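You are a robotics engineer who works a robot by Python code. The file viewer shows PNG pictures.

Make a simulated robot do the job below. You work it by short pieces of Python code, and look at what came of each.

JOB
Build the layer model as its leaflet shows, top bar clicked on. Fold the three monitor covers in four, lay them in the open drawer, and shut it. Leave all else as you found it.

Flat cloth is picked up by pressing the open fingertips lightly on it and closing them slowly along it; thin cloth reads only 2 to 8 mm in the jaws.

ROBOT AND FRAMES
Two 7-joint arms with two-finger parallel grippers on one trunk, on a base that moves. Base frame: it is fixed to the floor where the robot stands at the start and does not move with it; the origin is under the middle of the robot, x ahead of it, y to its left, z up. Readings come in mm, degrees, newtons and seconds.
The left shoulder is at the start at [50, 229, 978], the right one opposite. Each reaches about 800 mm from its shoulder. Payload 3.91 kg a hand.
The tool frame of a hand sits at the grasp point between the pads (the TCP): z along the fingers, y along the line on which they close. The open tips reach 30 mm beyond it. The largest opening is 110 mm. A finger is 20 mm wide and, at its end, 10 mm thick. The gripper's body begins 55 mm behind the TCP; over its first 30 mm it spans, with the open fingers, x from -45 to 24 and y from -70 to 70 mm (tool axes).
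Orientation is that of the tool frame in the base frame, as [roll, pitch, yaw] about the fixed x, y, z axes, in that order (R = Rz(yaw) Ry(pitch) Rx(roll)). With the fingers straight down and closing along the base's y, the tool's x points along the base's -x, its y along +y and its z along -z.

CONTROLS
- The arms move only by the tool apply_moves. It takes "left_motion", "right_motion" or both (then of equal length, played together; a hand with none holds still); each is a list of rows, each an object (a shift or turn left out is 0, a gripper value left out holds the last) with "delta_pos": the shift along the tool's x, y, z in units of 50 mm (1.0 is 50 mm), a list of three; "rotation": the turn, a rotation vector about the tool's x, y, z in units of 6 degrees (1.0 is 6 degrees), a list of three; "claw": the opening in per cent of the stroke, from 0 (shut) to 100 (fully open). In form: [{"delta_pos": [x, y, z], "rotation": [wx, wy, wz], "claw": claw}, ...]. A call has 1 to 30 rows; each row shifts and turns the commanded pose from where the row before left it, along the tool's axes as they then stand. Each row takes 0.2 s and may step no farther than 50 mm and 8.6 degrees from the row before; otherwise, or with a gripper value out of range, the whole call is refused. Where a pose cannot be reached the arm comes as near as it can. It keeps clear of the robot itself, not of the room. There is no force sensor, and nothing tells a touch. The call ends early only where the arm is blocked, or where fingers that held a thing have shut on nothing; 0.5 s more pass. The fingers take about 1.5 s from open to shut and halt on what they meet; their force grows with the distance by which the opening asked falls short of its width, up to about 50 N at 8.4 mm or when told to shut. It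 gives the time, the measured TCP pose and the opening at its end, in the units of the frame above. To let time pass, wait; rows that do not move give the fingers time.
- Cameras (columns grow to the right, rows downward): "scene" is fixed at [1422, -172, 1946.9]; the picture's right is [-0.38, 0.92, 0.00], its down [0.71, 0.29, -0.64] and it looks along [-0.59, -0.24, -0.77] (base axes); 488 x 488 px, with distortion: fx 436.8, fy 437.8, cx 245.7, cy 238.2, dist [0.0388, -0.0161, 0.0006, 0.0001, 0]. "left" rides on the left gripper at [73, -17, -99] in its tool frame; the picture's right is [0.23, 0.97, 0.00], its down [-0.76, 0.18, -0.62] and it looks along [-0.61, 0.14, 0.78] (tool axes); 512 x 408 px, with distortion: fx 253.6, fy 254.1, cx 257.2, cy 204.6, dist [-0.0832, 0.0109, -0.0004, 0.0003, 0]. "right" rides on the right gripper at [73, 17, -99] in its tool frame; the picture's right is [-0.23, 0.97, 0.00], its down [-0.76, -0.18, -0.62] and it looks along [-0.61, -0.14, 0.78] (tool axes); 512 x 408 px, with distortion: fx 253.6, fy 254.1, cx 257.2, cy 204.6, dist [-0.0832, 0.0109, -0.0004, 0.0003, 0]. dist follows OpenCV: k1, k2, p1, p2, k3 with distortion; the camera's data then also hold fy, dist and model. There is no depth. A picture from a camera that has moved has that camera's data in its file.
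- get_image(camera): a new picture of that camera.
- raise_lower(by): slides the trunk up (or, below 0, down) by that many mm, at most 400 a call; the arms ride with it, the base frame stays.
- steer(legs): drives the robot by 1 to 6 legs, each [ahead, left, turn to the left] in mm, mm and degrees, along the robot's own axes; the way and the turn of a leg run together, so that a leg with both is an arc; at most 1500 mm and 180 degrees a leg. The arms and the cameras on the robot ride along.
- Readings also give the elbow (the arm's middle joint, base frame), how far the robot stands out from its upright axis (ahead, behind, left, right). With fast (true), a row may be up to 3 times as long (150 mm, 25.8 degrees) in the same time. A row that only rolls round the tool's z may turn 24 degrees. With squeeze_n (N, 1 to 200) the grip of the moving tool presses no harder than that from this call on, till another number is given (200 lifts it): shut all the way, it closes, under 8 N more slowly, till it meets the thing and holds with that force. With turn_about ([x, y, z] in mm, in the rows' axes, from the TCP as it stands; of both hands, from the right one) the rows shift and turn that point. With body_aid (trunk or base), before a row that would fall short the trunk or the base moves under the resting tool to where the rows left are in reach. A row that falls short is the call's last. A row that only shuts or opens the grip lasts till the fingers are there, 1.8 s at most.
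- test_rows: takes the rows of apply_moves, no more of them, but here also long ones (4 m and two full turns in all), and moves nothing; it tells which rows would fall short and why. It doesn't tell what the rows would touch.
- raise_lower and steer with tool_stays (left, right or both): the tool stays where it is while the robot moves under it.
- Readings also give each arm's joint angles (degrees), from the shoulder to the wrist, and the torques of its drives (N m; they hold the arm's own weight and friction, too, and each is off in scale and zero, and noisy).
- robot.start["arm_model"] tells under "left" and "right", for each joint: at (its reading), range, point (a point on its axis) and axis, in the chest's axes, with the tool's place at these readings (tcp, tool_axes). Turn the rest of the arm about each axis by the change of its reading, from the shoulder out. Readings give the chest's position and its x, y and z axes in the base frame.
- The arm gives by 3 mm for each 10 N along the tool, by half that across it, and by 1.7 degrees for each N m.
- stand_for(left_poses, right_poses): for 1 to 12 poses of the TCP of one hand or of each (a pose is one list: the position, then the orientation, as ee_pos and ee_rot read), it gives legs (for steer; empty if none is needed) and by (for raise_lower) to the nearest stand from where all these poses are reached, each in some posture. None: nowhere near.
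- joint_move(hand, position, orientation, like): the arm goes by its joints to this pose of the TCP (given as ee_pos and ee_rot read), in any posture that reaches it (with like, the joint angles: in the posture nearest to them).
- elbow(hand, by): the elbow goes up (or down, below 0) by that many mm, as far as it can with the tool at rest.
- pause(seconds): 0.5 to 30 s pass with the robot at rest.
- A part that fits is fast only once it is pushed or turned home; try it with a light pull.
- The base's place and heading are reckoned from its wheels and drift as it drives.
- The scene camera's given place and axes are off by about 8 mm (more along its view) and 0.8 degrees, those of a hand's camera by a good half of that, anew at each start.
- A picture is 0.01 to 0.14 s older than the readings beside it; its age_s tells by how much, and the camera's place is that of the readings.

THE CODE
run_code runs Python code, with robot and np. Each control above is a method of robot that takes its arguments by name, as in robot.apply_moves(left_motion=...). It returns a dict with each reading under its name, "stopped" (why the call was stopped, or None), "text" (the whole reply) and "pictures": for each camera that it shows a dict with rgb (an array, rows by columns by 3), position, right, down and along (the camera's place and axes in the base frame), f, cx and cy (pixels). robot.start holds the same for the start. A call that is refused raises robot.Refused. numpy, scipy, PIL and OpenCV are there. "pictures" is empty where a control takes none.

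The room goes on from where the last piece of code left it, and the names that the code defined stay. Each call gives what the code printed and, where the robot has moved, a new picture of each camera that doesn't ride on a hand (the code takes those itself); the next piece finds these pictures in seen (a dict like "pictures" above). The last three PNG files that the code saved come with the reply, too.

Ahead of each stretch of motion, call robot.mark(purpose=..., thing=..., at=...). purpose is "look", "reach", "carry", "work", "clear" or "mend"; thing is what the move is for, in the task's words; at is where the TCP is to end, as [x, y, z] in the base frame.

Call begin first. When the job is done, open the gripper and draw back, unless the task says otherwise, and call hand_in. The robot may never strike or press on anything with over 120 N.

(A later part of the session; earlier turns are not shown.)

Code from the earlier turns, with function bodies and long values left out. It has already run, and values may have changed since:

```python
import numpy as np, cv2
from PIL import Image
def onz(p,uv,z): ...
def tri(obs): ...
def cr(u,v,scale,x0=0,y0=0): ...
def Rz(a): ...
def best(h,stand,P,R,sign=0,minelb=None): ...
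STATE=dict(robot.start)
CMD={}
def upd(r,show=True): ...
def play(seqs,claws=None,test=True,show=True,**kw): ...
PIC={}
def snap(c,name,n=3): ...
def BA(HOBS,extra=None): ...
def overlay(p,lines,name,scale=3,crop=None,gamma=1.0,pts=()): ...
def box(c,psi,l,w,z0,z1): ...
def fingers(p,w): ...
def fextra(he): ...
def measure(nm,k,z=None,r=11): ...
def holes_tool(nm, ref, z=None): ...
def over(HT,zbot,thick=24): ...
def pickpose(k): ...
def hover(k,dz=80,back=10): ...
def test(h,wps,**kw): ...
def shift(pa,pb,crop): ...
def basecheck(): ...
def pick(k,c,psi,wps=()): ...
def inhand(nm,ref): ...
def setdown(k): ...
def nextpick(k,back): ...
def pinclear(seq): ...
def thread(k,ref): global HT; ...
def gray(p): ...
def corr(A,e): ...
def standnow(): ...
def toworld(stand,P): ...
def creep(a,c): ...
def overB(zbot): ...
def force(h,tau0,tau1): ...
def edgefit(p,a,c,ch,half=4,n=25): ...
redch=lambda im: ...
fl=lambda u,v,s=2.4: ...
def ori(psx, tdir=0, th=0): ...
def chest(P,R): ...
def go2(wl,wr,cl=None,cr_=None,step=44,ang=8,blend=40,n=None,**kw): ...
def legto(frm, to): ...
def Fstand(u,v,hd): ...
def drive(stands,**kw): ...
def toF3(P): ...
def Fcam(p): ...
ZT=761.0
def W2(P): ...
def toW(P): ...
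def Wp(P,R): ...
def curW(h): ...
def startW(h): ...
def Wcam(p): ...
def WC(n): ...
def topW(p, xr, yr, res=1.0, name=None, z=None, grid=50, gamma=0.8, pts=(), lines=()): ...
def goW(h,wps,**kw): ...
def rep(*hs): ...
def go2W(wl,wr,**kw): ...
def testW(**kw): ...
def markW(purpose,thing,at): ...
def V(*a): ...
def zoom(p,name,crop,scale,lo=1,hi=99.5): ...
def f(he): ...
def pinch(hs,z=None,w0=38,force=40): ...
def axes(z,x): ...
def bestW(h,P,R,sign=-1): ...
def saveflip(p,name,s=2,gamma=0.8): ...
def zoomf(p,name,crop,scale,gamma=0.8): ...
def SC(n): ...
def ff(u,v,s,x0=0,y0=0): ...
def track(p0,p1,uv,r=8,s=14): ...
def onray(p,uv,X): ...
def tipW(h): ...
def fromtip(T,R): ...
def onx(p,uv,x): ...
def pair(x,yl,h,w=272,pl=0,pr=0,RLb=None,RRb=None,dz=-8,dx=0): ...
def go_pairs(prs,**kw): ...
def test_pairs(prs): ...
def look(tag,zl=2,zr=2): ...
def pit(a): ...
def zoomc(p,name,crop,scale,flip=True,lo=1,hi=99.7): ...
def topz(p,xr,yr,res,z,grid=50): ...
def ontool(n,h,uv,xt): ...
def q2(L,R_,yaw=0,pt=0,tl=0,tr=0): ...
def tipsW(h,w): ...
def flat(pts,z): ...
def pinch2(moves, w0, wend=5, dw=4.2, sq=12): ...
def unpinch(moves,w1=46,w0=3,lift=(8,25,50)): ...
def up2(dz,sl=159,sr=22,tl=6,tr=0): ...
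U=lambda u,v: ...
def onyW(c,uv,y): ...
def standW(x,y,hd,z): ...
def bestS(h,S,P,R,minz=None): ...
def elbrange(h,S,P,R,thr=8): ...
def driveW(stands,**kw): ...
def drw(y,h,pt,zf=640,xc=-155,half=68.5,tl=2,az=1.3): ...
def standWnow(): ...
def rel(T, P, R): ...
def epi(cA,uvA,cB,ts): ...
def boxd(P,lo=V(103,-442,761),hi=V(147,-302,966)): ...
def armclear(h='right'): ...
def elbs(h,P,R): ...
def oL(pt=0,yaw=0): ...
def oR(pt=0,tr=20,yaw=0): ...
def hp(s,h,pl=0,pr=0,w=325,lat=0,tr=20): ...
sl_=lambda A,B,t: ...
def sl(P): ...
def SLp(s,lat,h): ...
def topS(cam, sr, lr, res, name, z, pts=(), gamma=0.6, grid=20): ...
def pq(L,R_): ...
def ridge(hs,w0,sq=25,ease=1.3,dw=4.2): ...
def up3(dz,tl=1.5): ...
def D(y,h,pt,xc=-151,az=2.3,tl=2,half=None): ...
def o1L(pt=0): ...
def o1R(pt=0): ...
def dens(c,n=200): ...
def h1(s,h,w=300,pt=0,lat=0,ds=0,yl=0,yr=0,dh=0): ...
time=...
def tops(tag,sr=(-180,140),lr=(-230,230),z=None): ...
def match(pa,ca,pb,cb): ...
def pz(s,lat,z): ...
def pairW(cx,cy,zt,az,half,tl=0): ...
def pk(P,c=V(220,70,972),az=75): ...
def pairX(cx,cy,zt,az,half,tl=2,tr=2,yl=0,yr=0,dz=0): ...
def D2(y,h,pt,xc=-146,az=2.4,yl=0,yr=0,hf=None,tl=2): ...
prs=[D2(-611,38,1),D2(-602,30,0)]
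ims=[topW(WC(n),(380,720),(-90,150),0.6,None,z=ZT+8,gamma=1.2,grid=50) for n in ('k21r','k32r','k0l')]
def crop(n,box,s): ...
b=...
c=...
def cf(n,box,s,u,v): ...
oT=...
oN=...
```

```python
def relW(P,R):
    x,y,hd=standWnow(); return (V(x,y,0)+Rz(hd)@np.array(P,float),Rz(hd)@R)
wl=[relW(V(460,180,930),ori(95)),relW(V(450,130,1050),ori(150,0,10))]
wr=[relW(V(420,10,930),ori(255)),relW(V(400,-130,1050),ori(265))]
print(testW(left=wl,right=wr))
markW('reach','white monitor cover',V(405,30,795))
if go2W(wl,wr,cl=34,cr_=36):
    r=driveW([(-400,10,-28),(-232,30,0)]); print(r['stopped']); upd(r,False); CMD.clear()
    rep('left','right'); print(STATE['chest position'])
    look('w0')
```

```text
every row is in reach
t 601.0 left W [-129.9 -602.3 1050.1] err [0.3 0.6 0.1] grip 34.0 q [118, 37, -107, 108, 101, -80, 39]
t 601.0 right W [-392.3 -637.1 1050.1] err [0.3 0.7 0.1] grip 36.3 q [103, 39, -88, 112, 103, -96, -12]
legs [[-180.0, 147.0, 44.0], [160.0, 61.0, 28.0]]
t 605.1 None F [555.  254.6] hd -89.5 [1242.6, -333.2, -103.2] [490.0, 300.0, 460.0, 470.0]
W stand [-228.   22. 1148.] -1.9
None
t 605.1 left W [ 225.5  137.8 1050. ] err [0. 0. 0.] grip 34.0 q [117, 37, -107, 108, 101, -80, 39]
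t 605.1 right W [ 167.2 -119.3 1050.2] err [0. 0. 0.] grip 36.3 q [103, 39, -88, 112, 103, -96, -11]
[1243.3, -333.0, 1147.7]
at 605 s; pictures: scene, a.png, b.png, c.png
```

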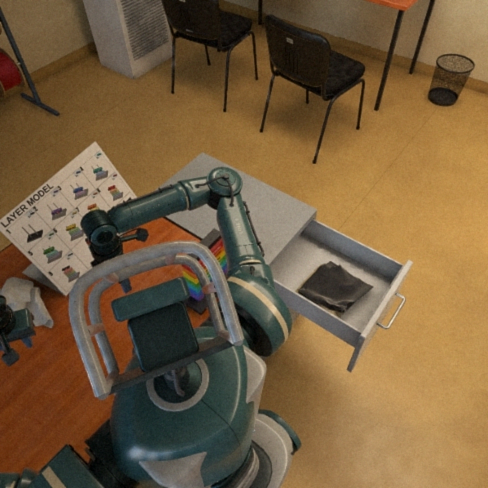

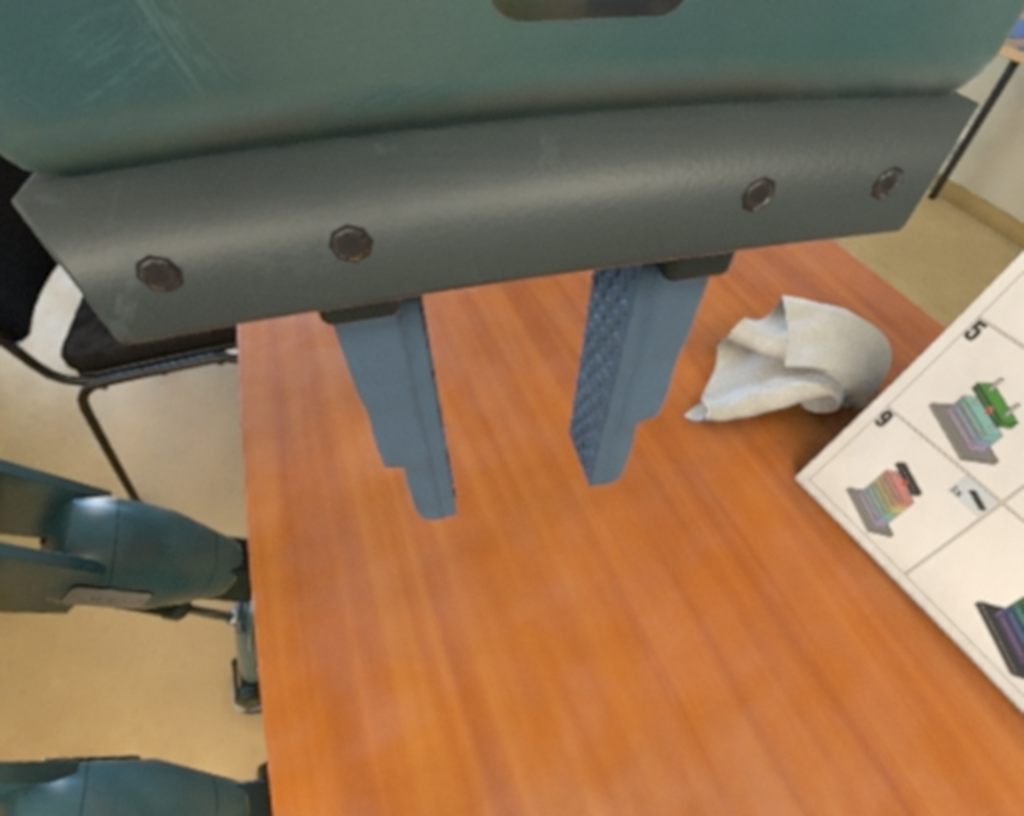

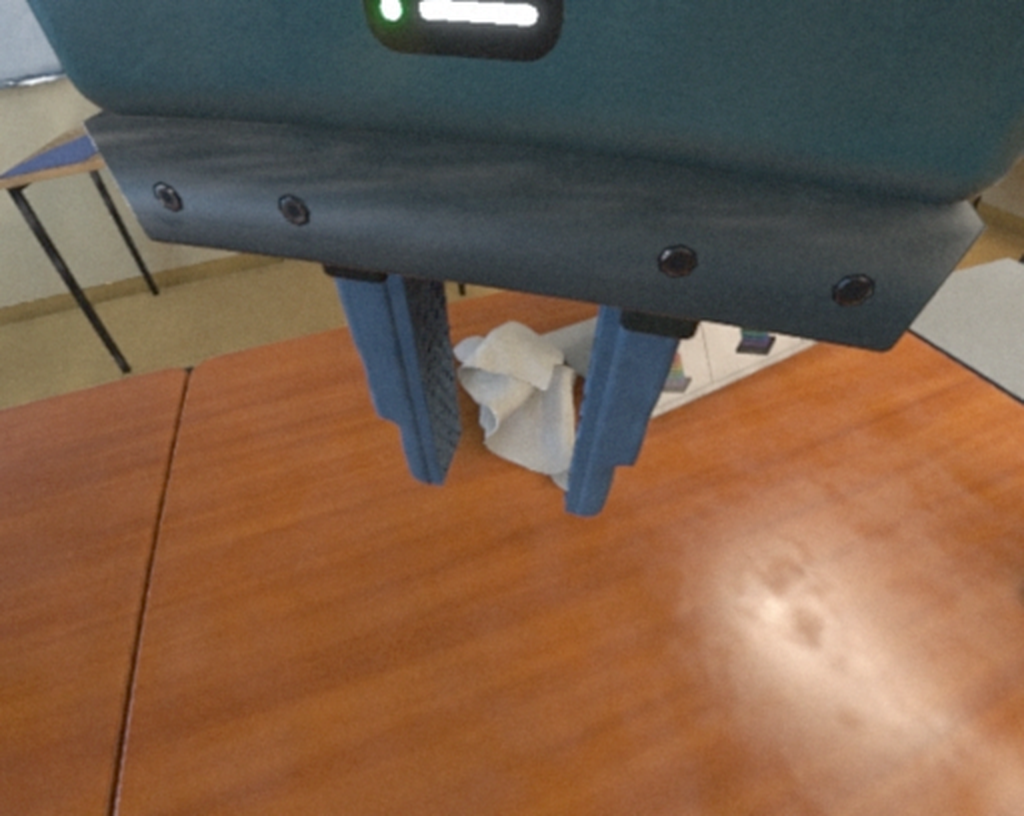

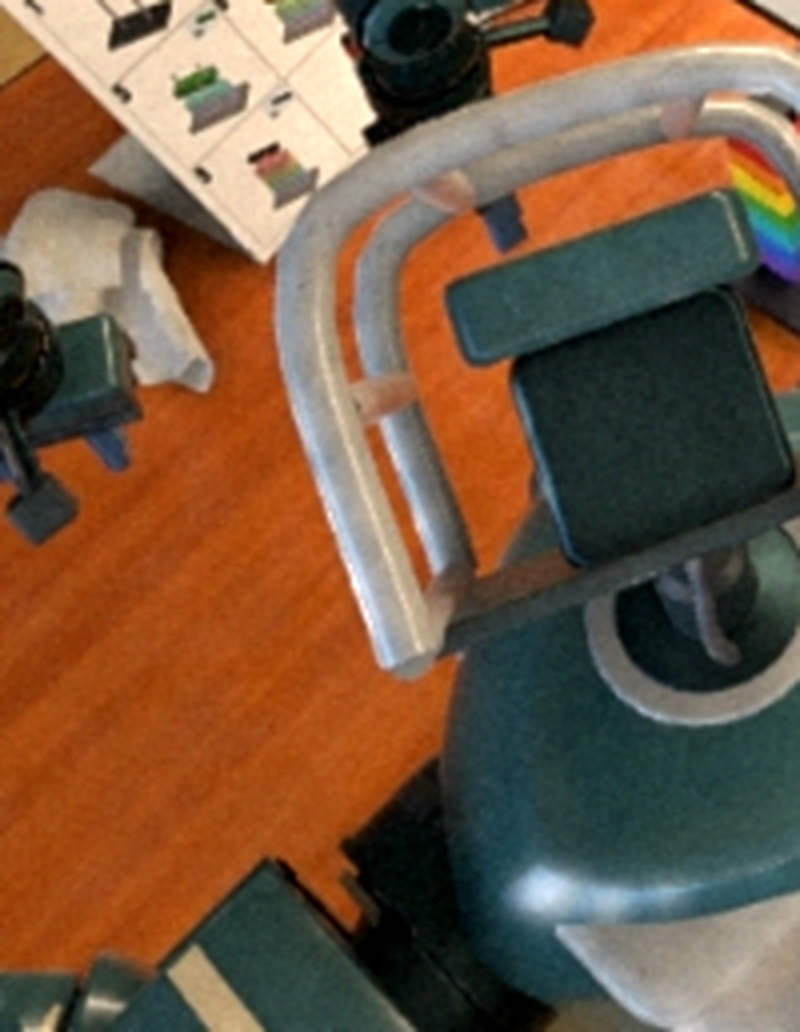

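```python
pl=WC('w0l'); pr=WC('w0r')
print('leaf',onz(pr,ff(797,481,2),ZT+3),'N',onz(pr,ff(684,417,2),ZT+1),'T',tri([(pr,ff(786,368,2)),(pl,ff(547,390,2))]))
print('edge',onz(pr,ff(238,340,2),ZT),onz(pr,ff(272,800,2),ZT),'seam',onz(pl,ff(188,380,2),ZT),onz(pl,ff(113,810,2),ZT))
p_=WC('k30r'); print('old leaf',onz(p_,ff(873,551,2),ZT+3),'N',onz(p_,ff(723,485,2),ZT+1))
p_=WC('k32r'); print('old edge',onz(p_,ff(303,320,2),ZT),onz(p_,ff(162,810,2),ZT))
```

```text
leaf [454.3 -70.2 764. ] N [398.   28.2 762. ] T (array([492.5,  18.8, 807.4]), [array([-0.5,  0.4]), array([-0.2, -0.5])])
edge [ -8.9 294.  761. ] [  -4.  -146.3  761. ] seam [733.  412.2 761. ] [264.2 405.6 761. ]
old leaf [460.  -64.8 764. ] N [403.1  31.9 762. ]
old edge [-10.2 338.6 761. ] [  0.7 -79.1 761. ]
at 605 s; pictures: none, as the robot has not moved
```

```python
RN=ori(183,3,20)
wp=[(V(330,70,900),ori(172,0,18)),fromtip(V(410,24,805),RN)]
print(testW(left=wp+[fromtip(V(419,24,768),RN)]))
markW('reach','white monitor cover',fromtip(V(419,24,768),RN)[0])
if goW('left',wp,claw=40):
    p=snap('left','w1l',3); saveflip(p,'a.png',2,1.0)
    topW(WC('w1l'),(370,490),(-30,100),0.15,'b.png',z=ZT+6,gamma=1.3,grid=10)
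```

```text
every row is in reach
t 607.3 left W [399.6  23.5 832.4] err [-0.1  0.  -0.8] grip 40.3 q [85, 0, -113, 49, 83, -59, 60]
at 607 s; pictures: scene, a.png, b.png
```

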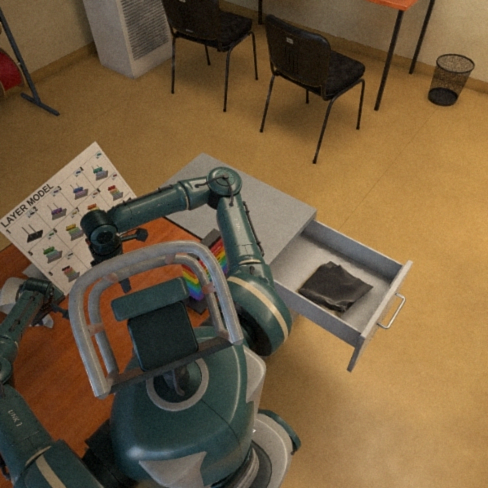

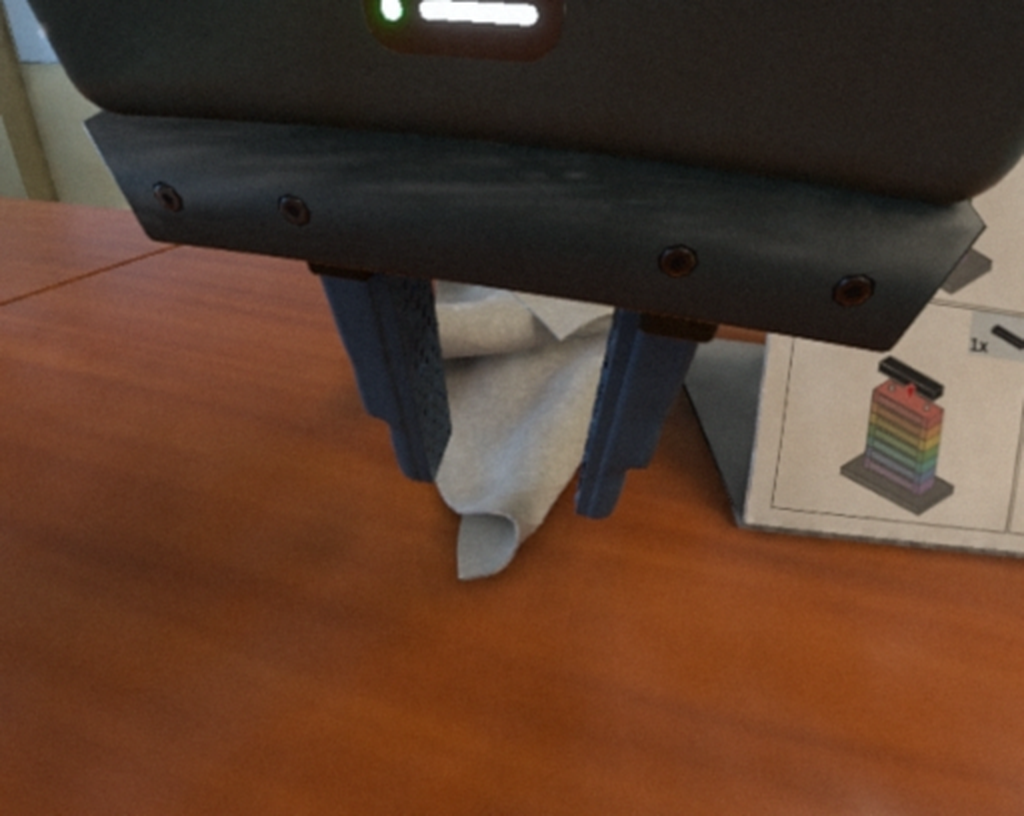

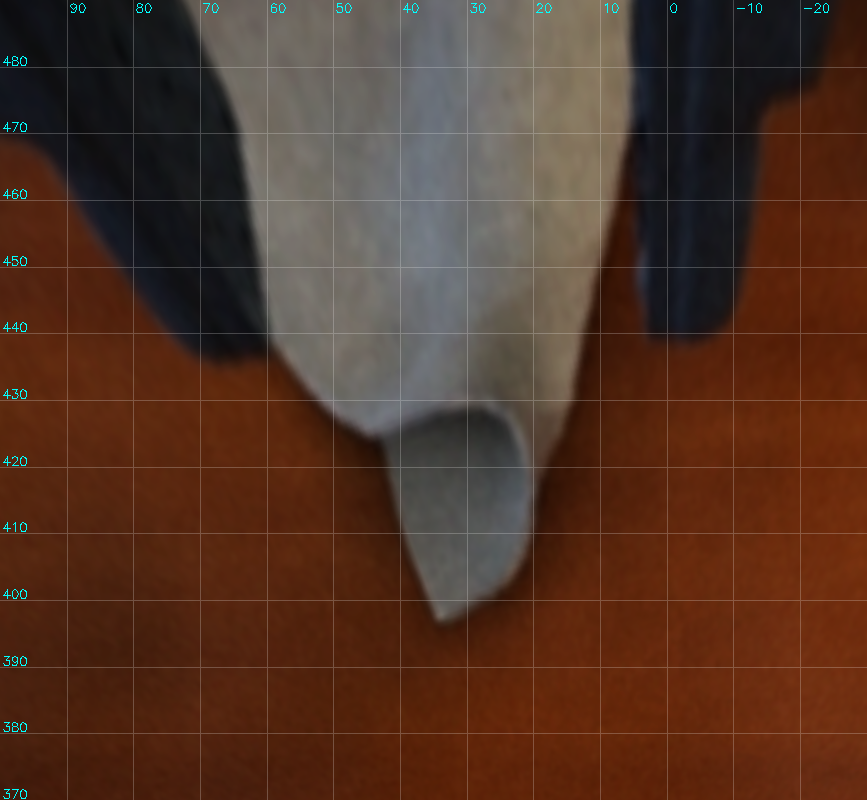

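```python
RN=ori(180,0,13)
wp=[fromtip(V(413,30,785),RN),fromtip(V(413,31,771),RN),fromtip(V(413,31,765.8),RN)]
print(testW(left=wp))
if goW('left',wp,claw=33):
    p=snap('left','w2l',2); zoomf(p,'a.png',(170,170,370,310),5,1.0)
```

```text
every row is in reach
t 608.2 left W [406.2  31.2 794.6] err [-0.   0.2 -0.4] grip 32.6 q [77, -6, -108, 29, 89, -61, 41]
at 608 s; pictures: scene, a.png
```

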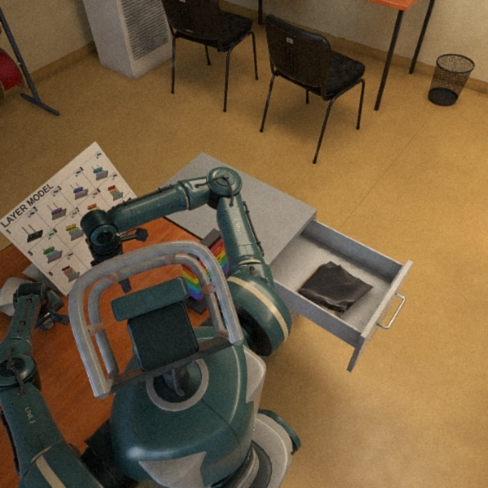

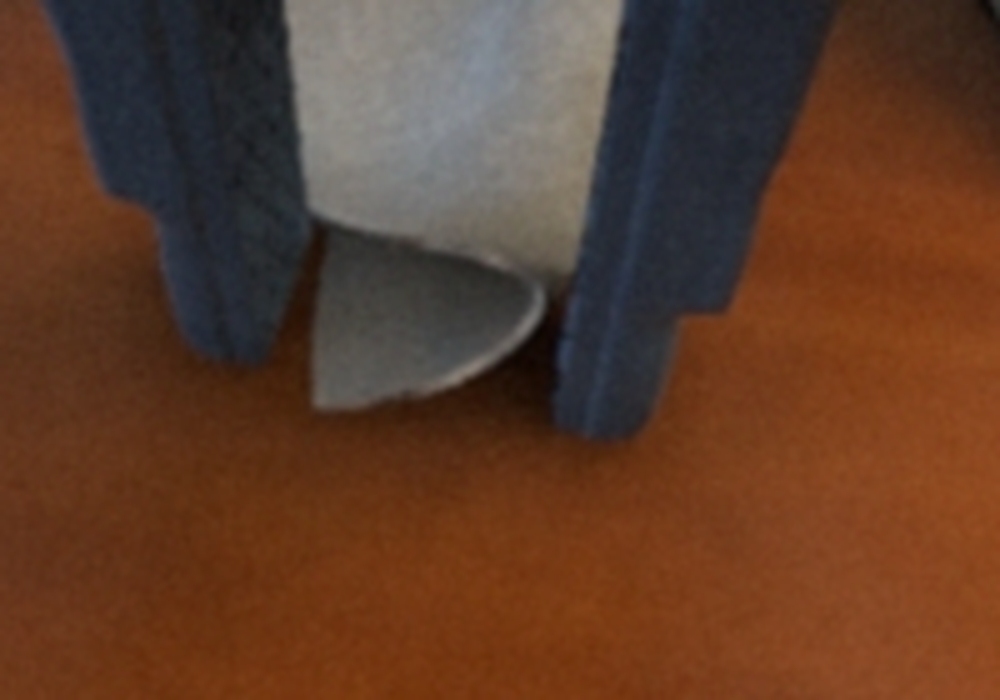

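```python
markW('work','white monitor cover',startW('left')[0])
P,R=startW('left'); ws=[29,24.5,20,16,12,0,0,0]
play({'left':[Wp(P+V(0,0,-0.8),R)]*len(ws)},{'left':ws},test=False,show=False,squeeze_n=25); rep('left')
p=snap('left','w3l',2); zoomf(p,'a.png',(170,150,370,310),5,1.0)
p=snap('right','w3r',2); zoomf(p,'b.png',(300,120,460,240),6,1.0)
```

```text
t 611.4 left W [406.3  31.4 794.2] err [ 0.1  0.4 -0. ] grip 2.2 q [77, -6, -108, 29, 89, -61, 41]
at 611 s; pictures: scene, a.png, b.png
```

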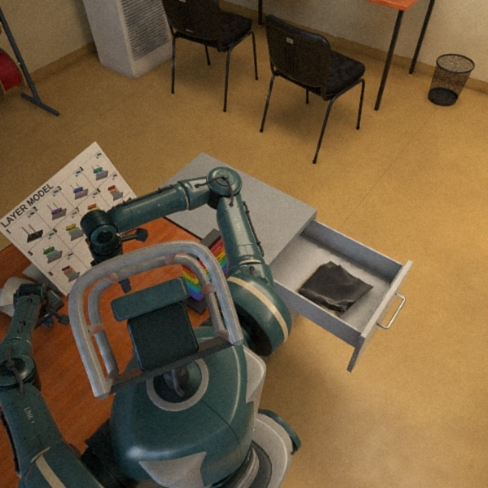

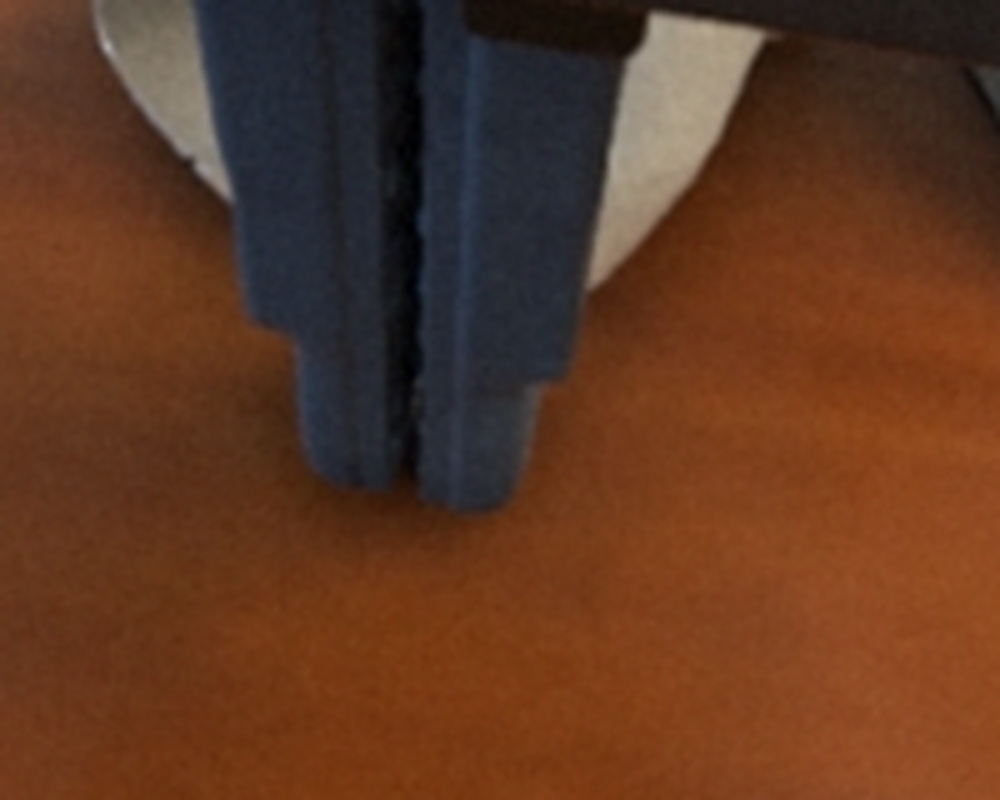

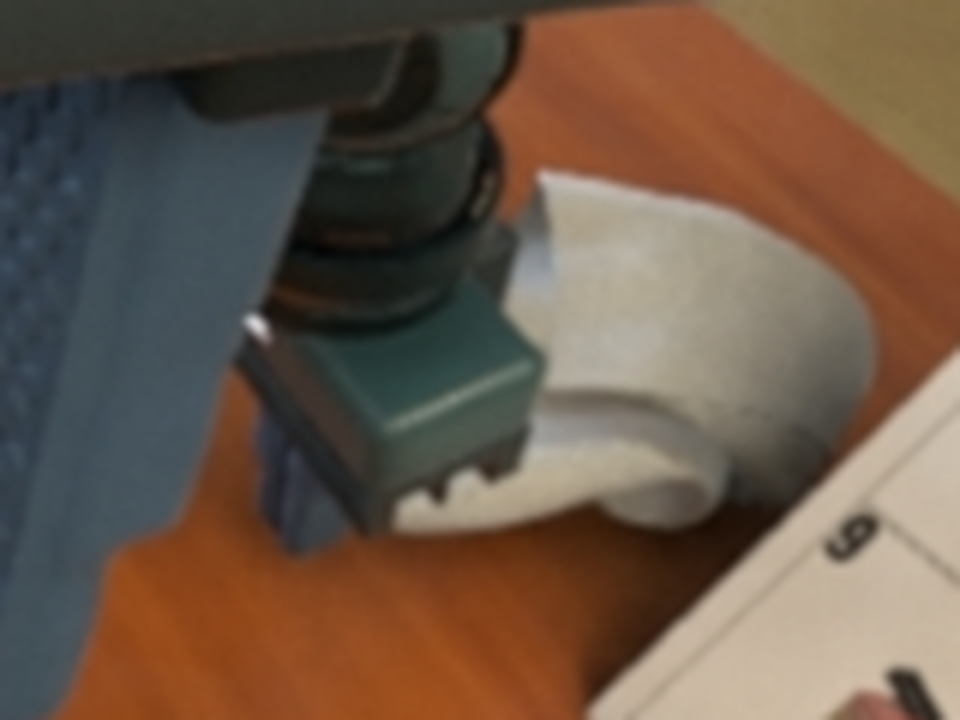

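```python
wp=[fromtip(V(405,36,778),ori(178,0,13)),fromtip(V(330,100,795),ori(160,-20,10)),fromtip(V(235,195,800),ori(145,-35,8))]
markW('work','white monitor cover',wp[-1][0])
if goW('left',wp,step=30):
    look('w4')
```

```text
t 614.1 left W [231.8 197.8 829.4] err [ 0.2  0.4 -0.3] grip 2.2 q [93, 44, -118, 105, 81, -57, 30]
at 614 s; pictures: scene, a.png, b.png, c.png
```

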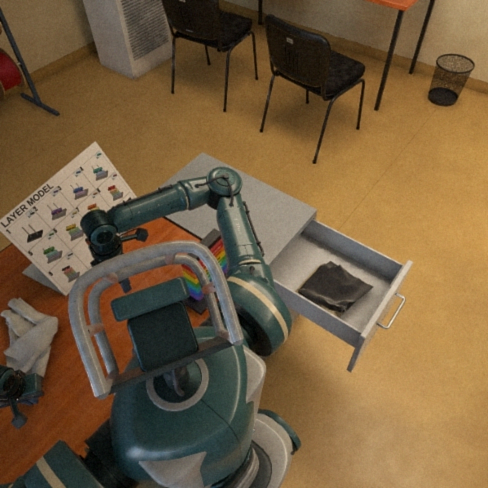

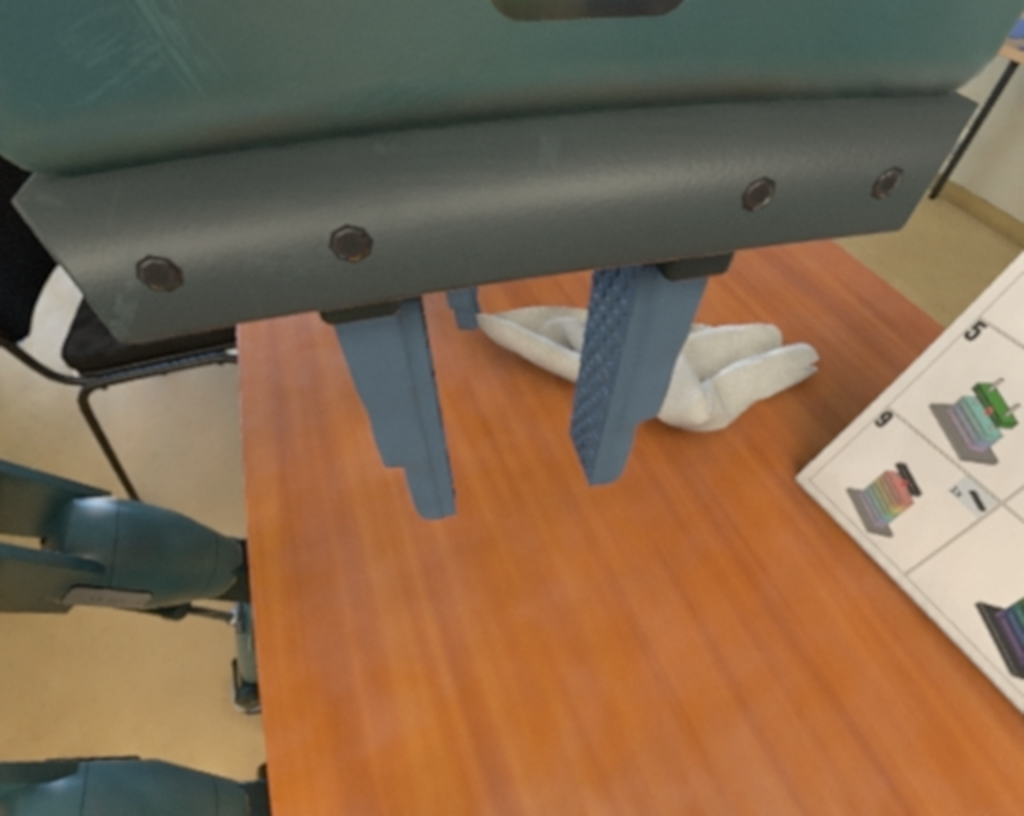

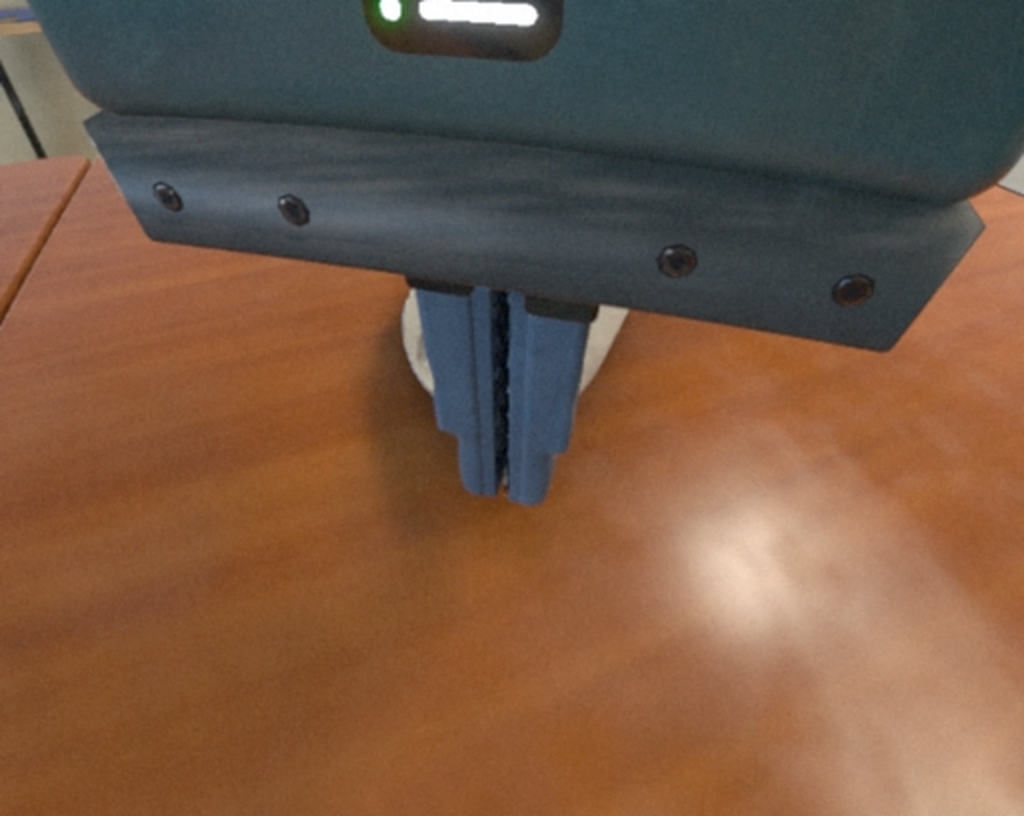

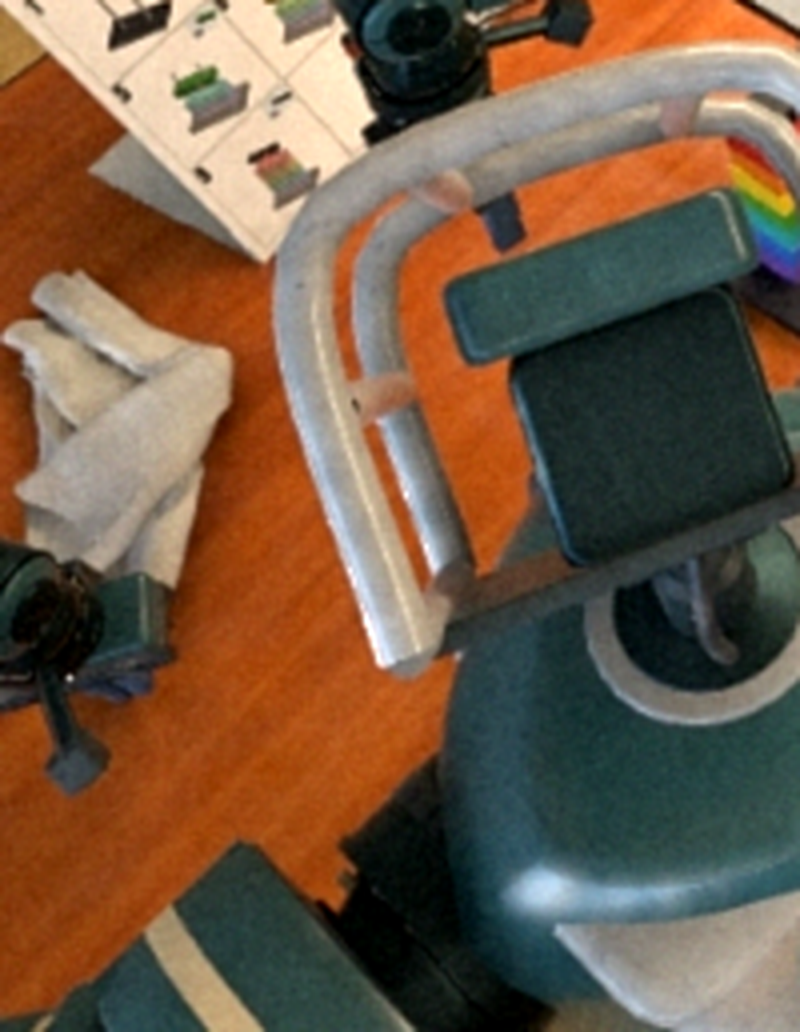

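```python
p=snap('scene','w5s',8); zoom(p,'a.png',(0,285,90,395),9,lo=20,hi=99.9)
p=snap('right','w5r',5); zoomf(p,'b.png',(220,130,420,230),5.5,1.4)
topW(SC('w5s'),(180,620),(-60,260),0.5,'c.png',z=ZT+35,gamma=1.0)
```

```text
at 614 s; pictures: a.png, b.png, c.png
```

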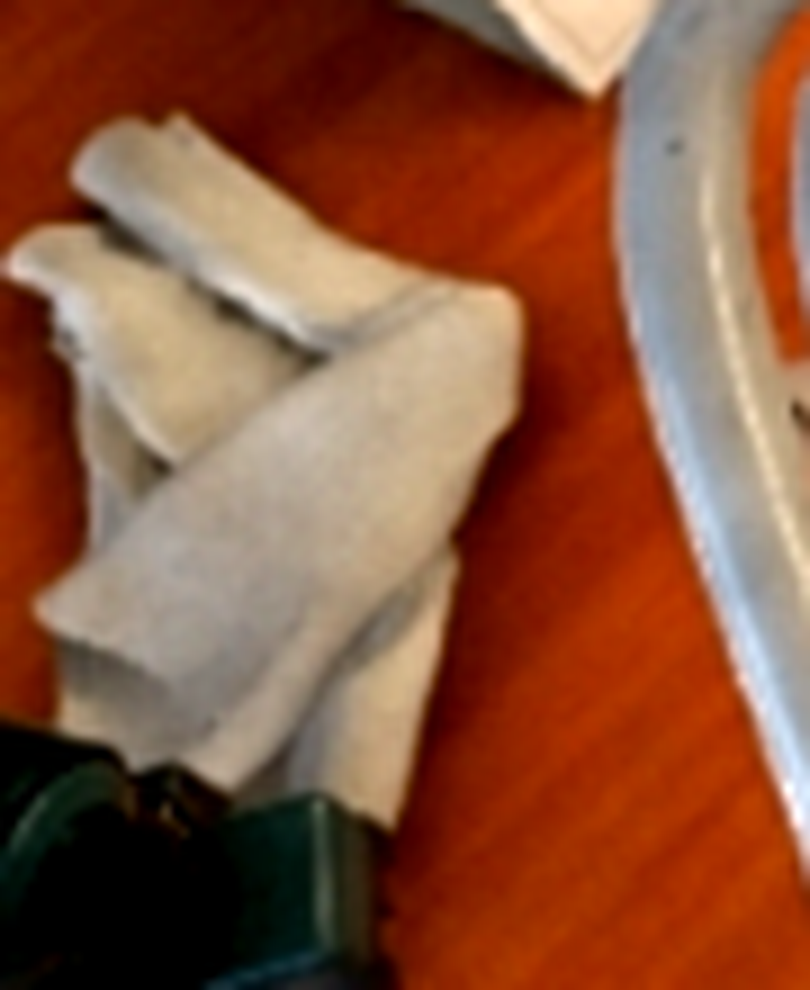

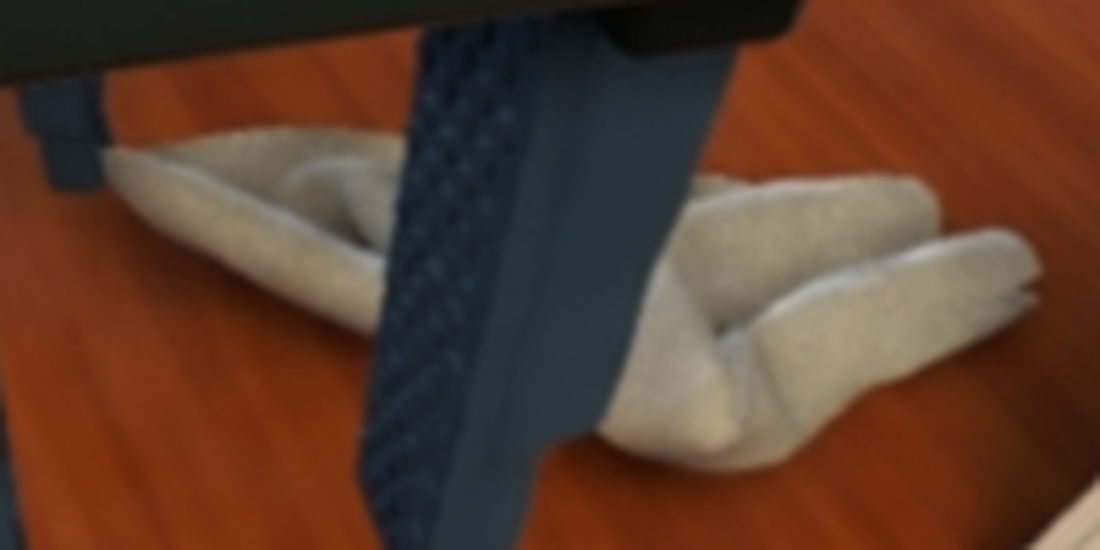

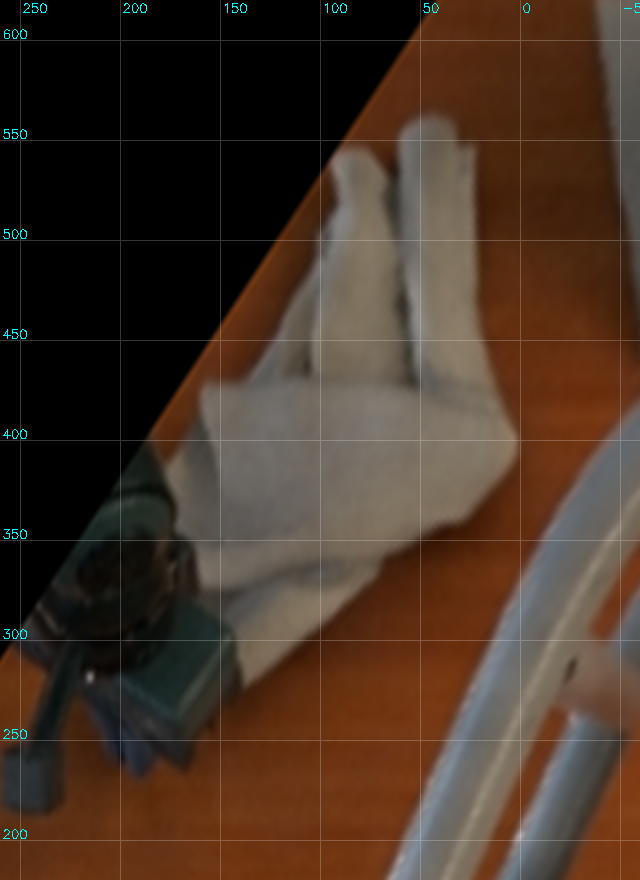

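```python
wp=[(V(262,170,920),ori(152,-30,8)),(V(285,140,1080),ori(172,-30,10)),(V(255,135,1262),ori(192,-30,12))]
print(testW(left=wp))
markW('work','white monitor cover',wp[-1][0])
if goW('left',wp,step=36):
    time.sleep(1.5); look('w6')
```

```text
every row is in reach
t 617.5 left W [ 255.   134.9 1262. ] err [ 0.  -0.1  0. ] grip 2.2 q [132, 28, -98, 77, 119, -99, 65]
at 620 s; pictures: scene, a.png, b.png, c.png
```

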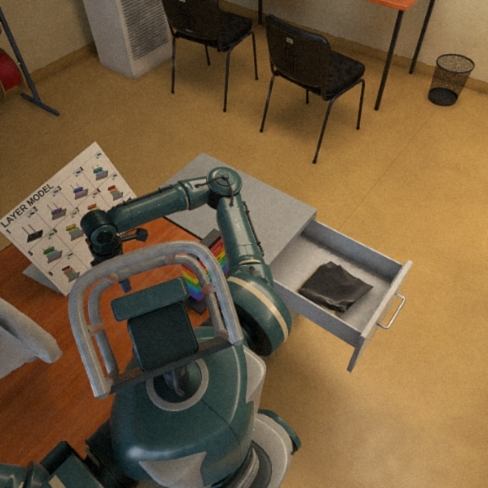

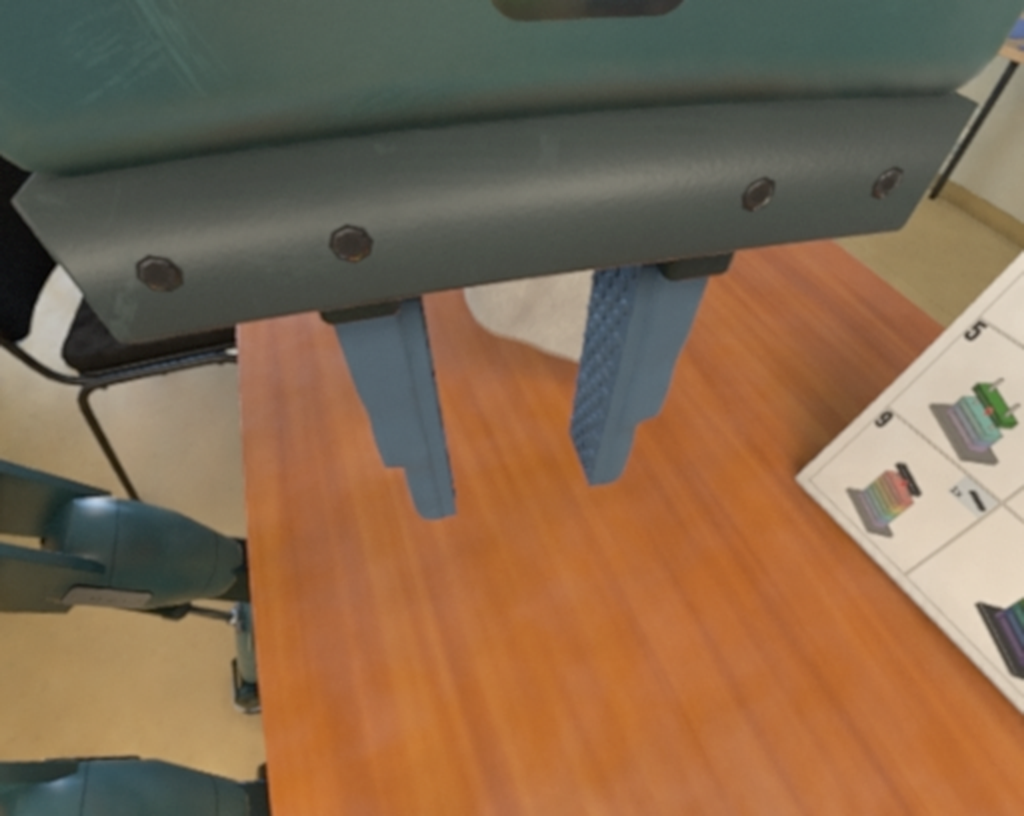

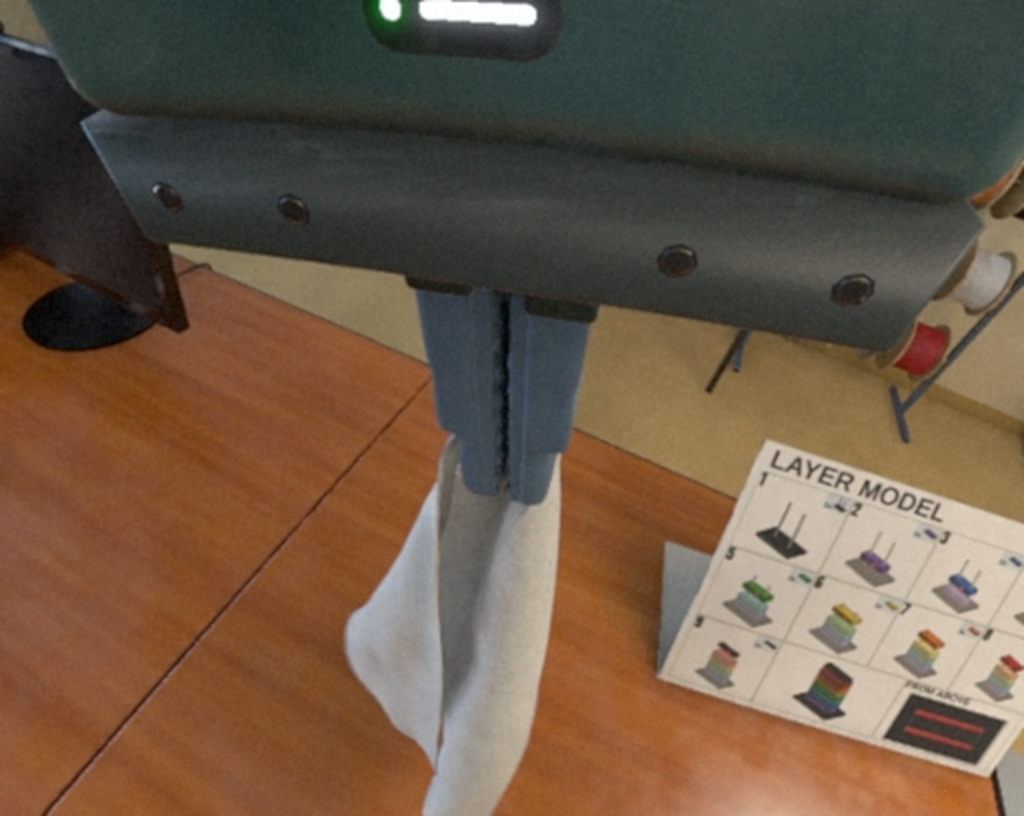

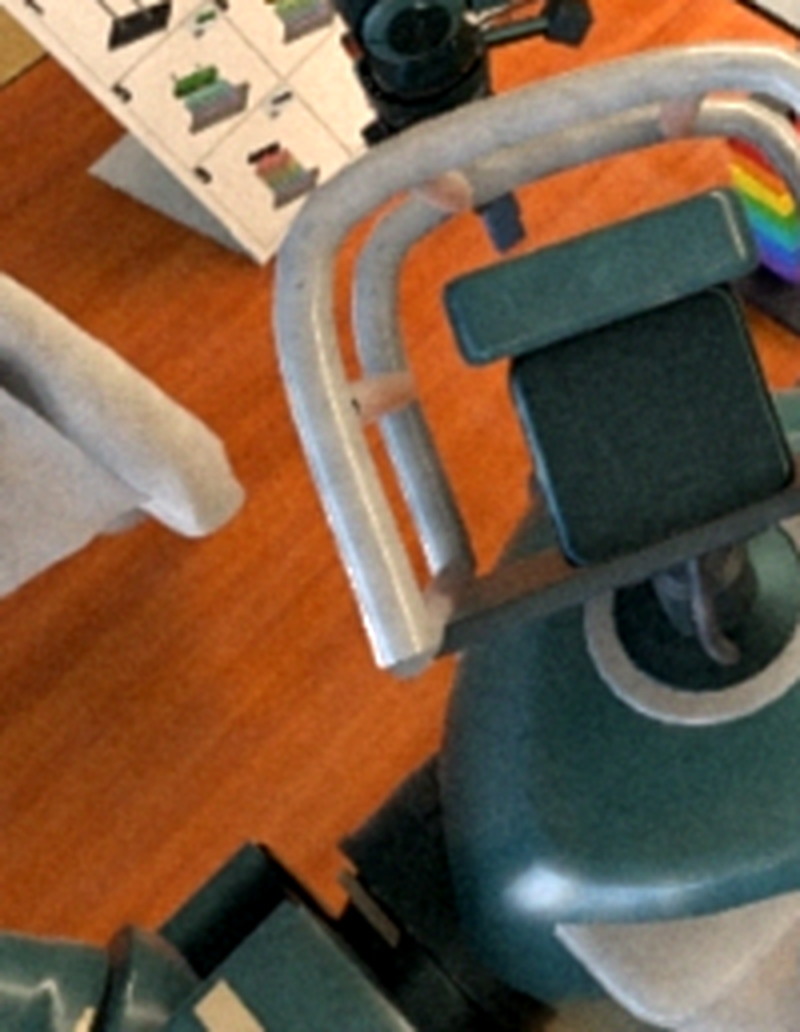

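```python
pl=snap('left','w7l',5); ps=snap('scene','w7s',8)
zoomf(pl,'a.png',(160,208,300,408),5,1.5); zoom(ps,'b.png',(0,285,80,395),9,lo=30,hi=99.9)
pl=WC('w7l'); ps=SC('w7s')
print(tri([(pl,ff(437,772,2)),(ps,cr(148,498,4,0,230))]))
for z in (840,870,900,930): print(z,onz(pl,ff(437,772,2),z).round(),onz(ps,cr(148,498,4,0,230),z).round(),onz(pl,ff(345,640,2),z).round(),onz(ps,cr(210,515,4,0,230),z).round(),onz(pl,ff(460,814,2),z).round())
```

```text
(array([226.4, 118. , 967.5]), [array([1.6, 1.3]), array([ 1. , -0.7])])
840 [246. 116. 840.] [315. 111. 840.] [301. 248. 840.] [272.  94. 840.] [228.  85. 840.]
870 [241. 116. 870.] [295. 113. 870.] [293. 240. 870.] [252.  97. 870.] [224.  87. 870.]
900 [236. 116. 900.] [274. 116. 900.] [285. 232. 900.] [232. 100. 900.] [221.  88. 900.]
930 [232. 116. 930.] [253. 118. 930.] [277. 224. 930.] [213. 102. 930.] [217.  90. 930.]
at 621 s; pictures: a.png, b.png
```

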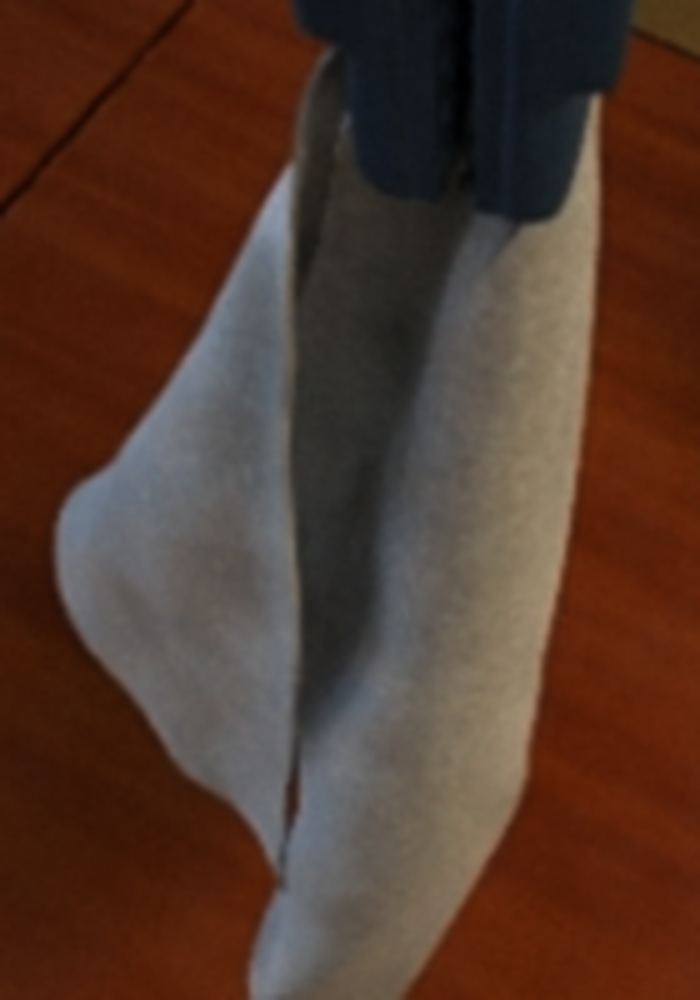

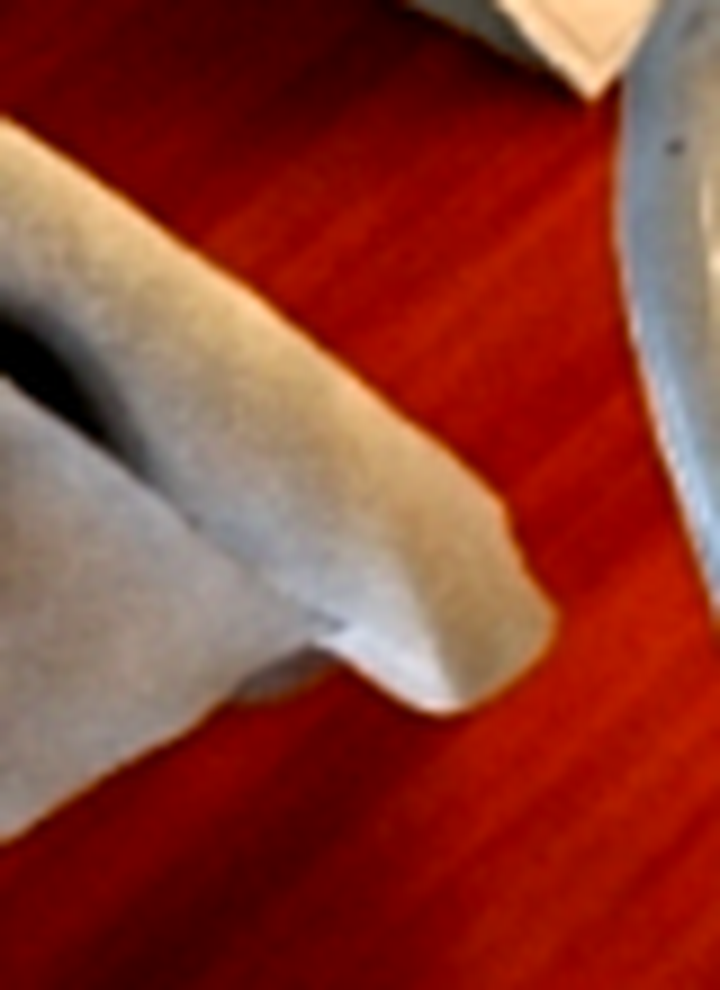

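```python
wp=[(V(165,-70,1010),ori(255,70,35)),(V(165,-30,985),ori(248,68,62))]
print(testW(right=wp))
markW('reach','white monitor cover',V(226,118,975))
if goW('right',wp):
    print(armclear('right')); look('w8')
```

```text
every row is in reach
t 623.2 right W [164.2 -30.5 985.2] err [-0.8 -0.5  0.2] grip 36.3 q [69, 57, -83, 129, 70, -27, 5]
(array([ -18., -463., 1084.]), 109)
at 623 s; pictures: scene, a.png, b.png, c.png
```

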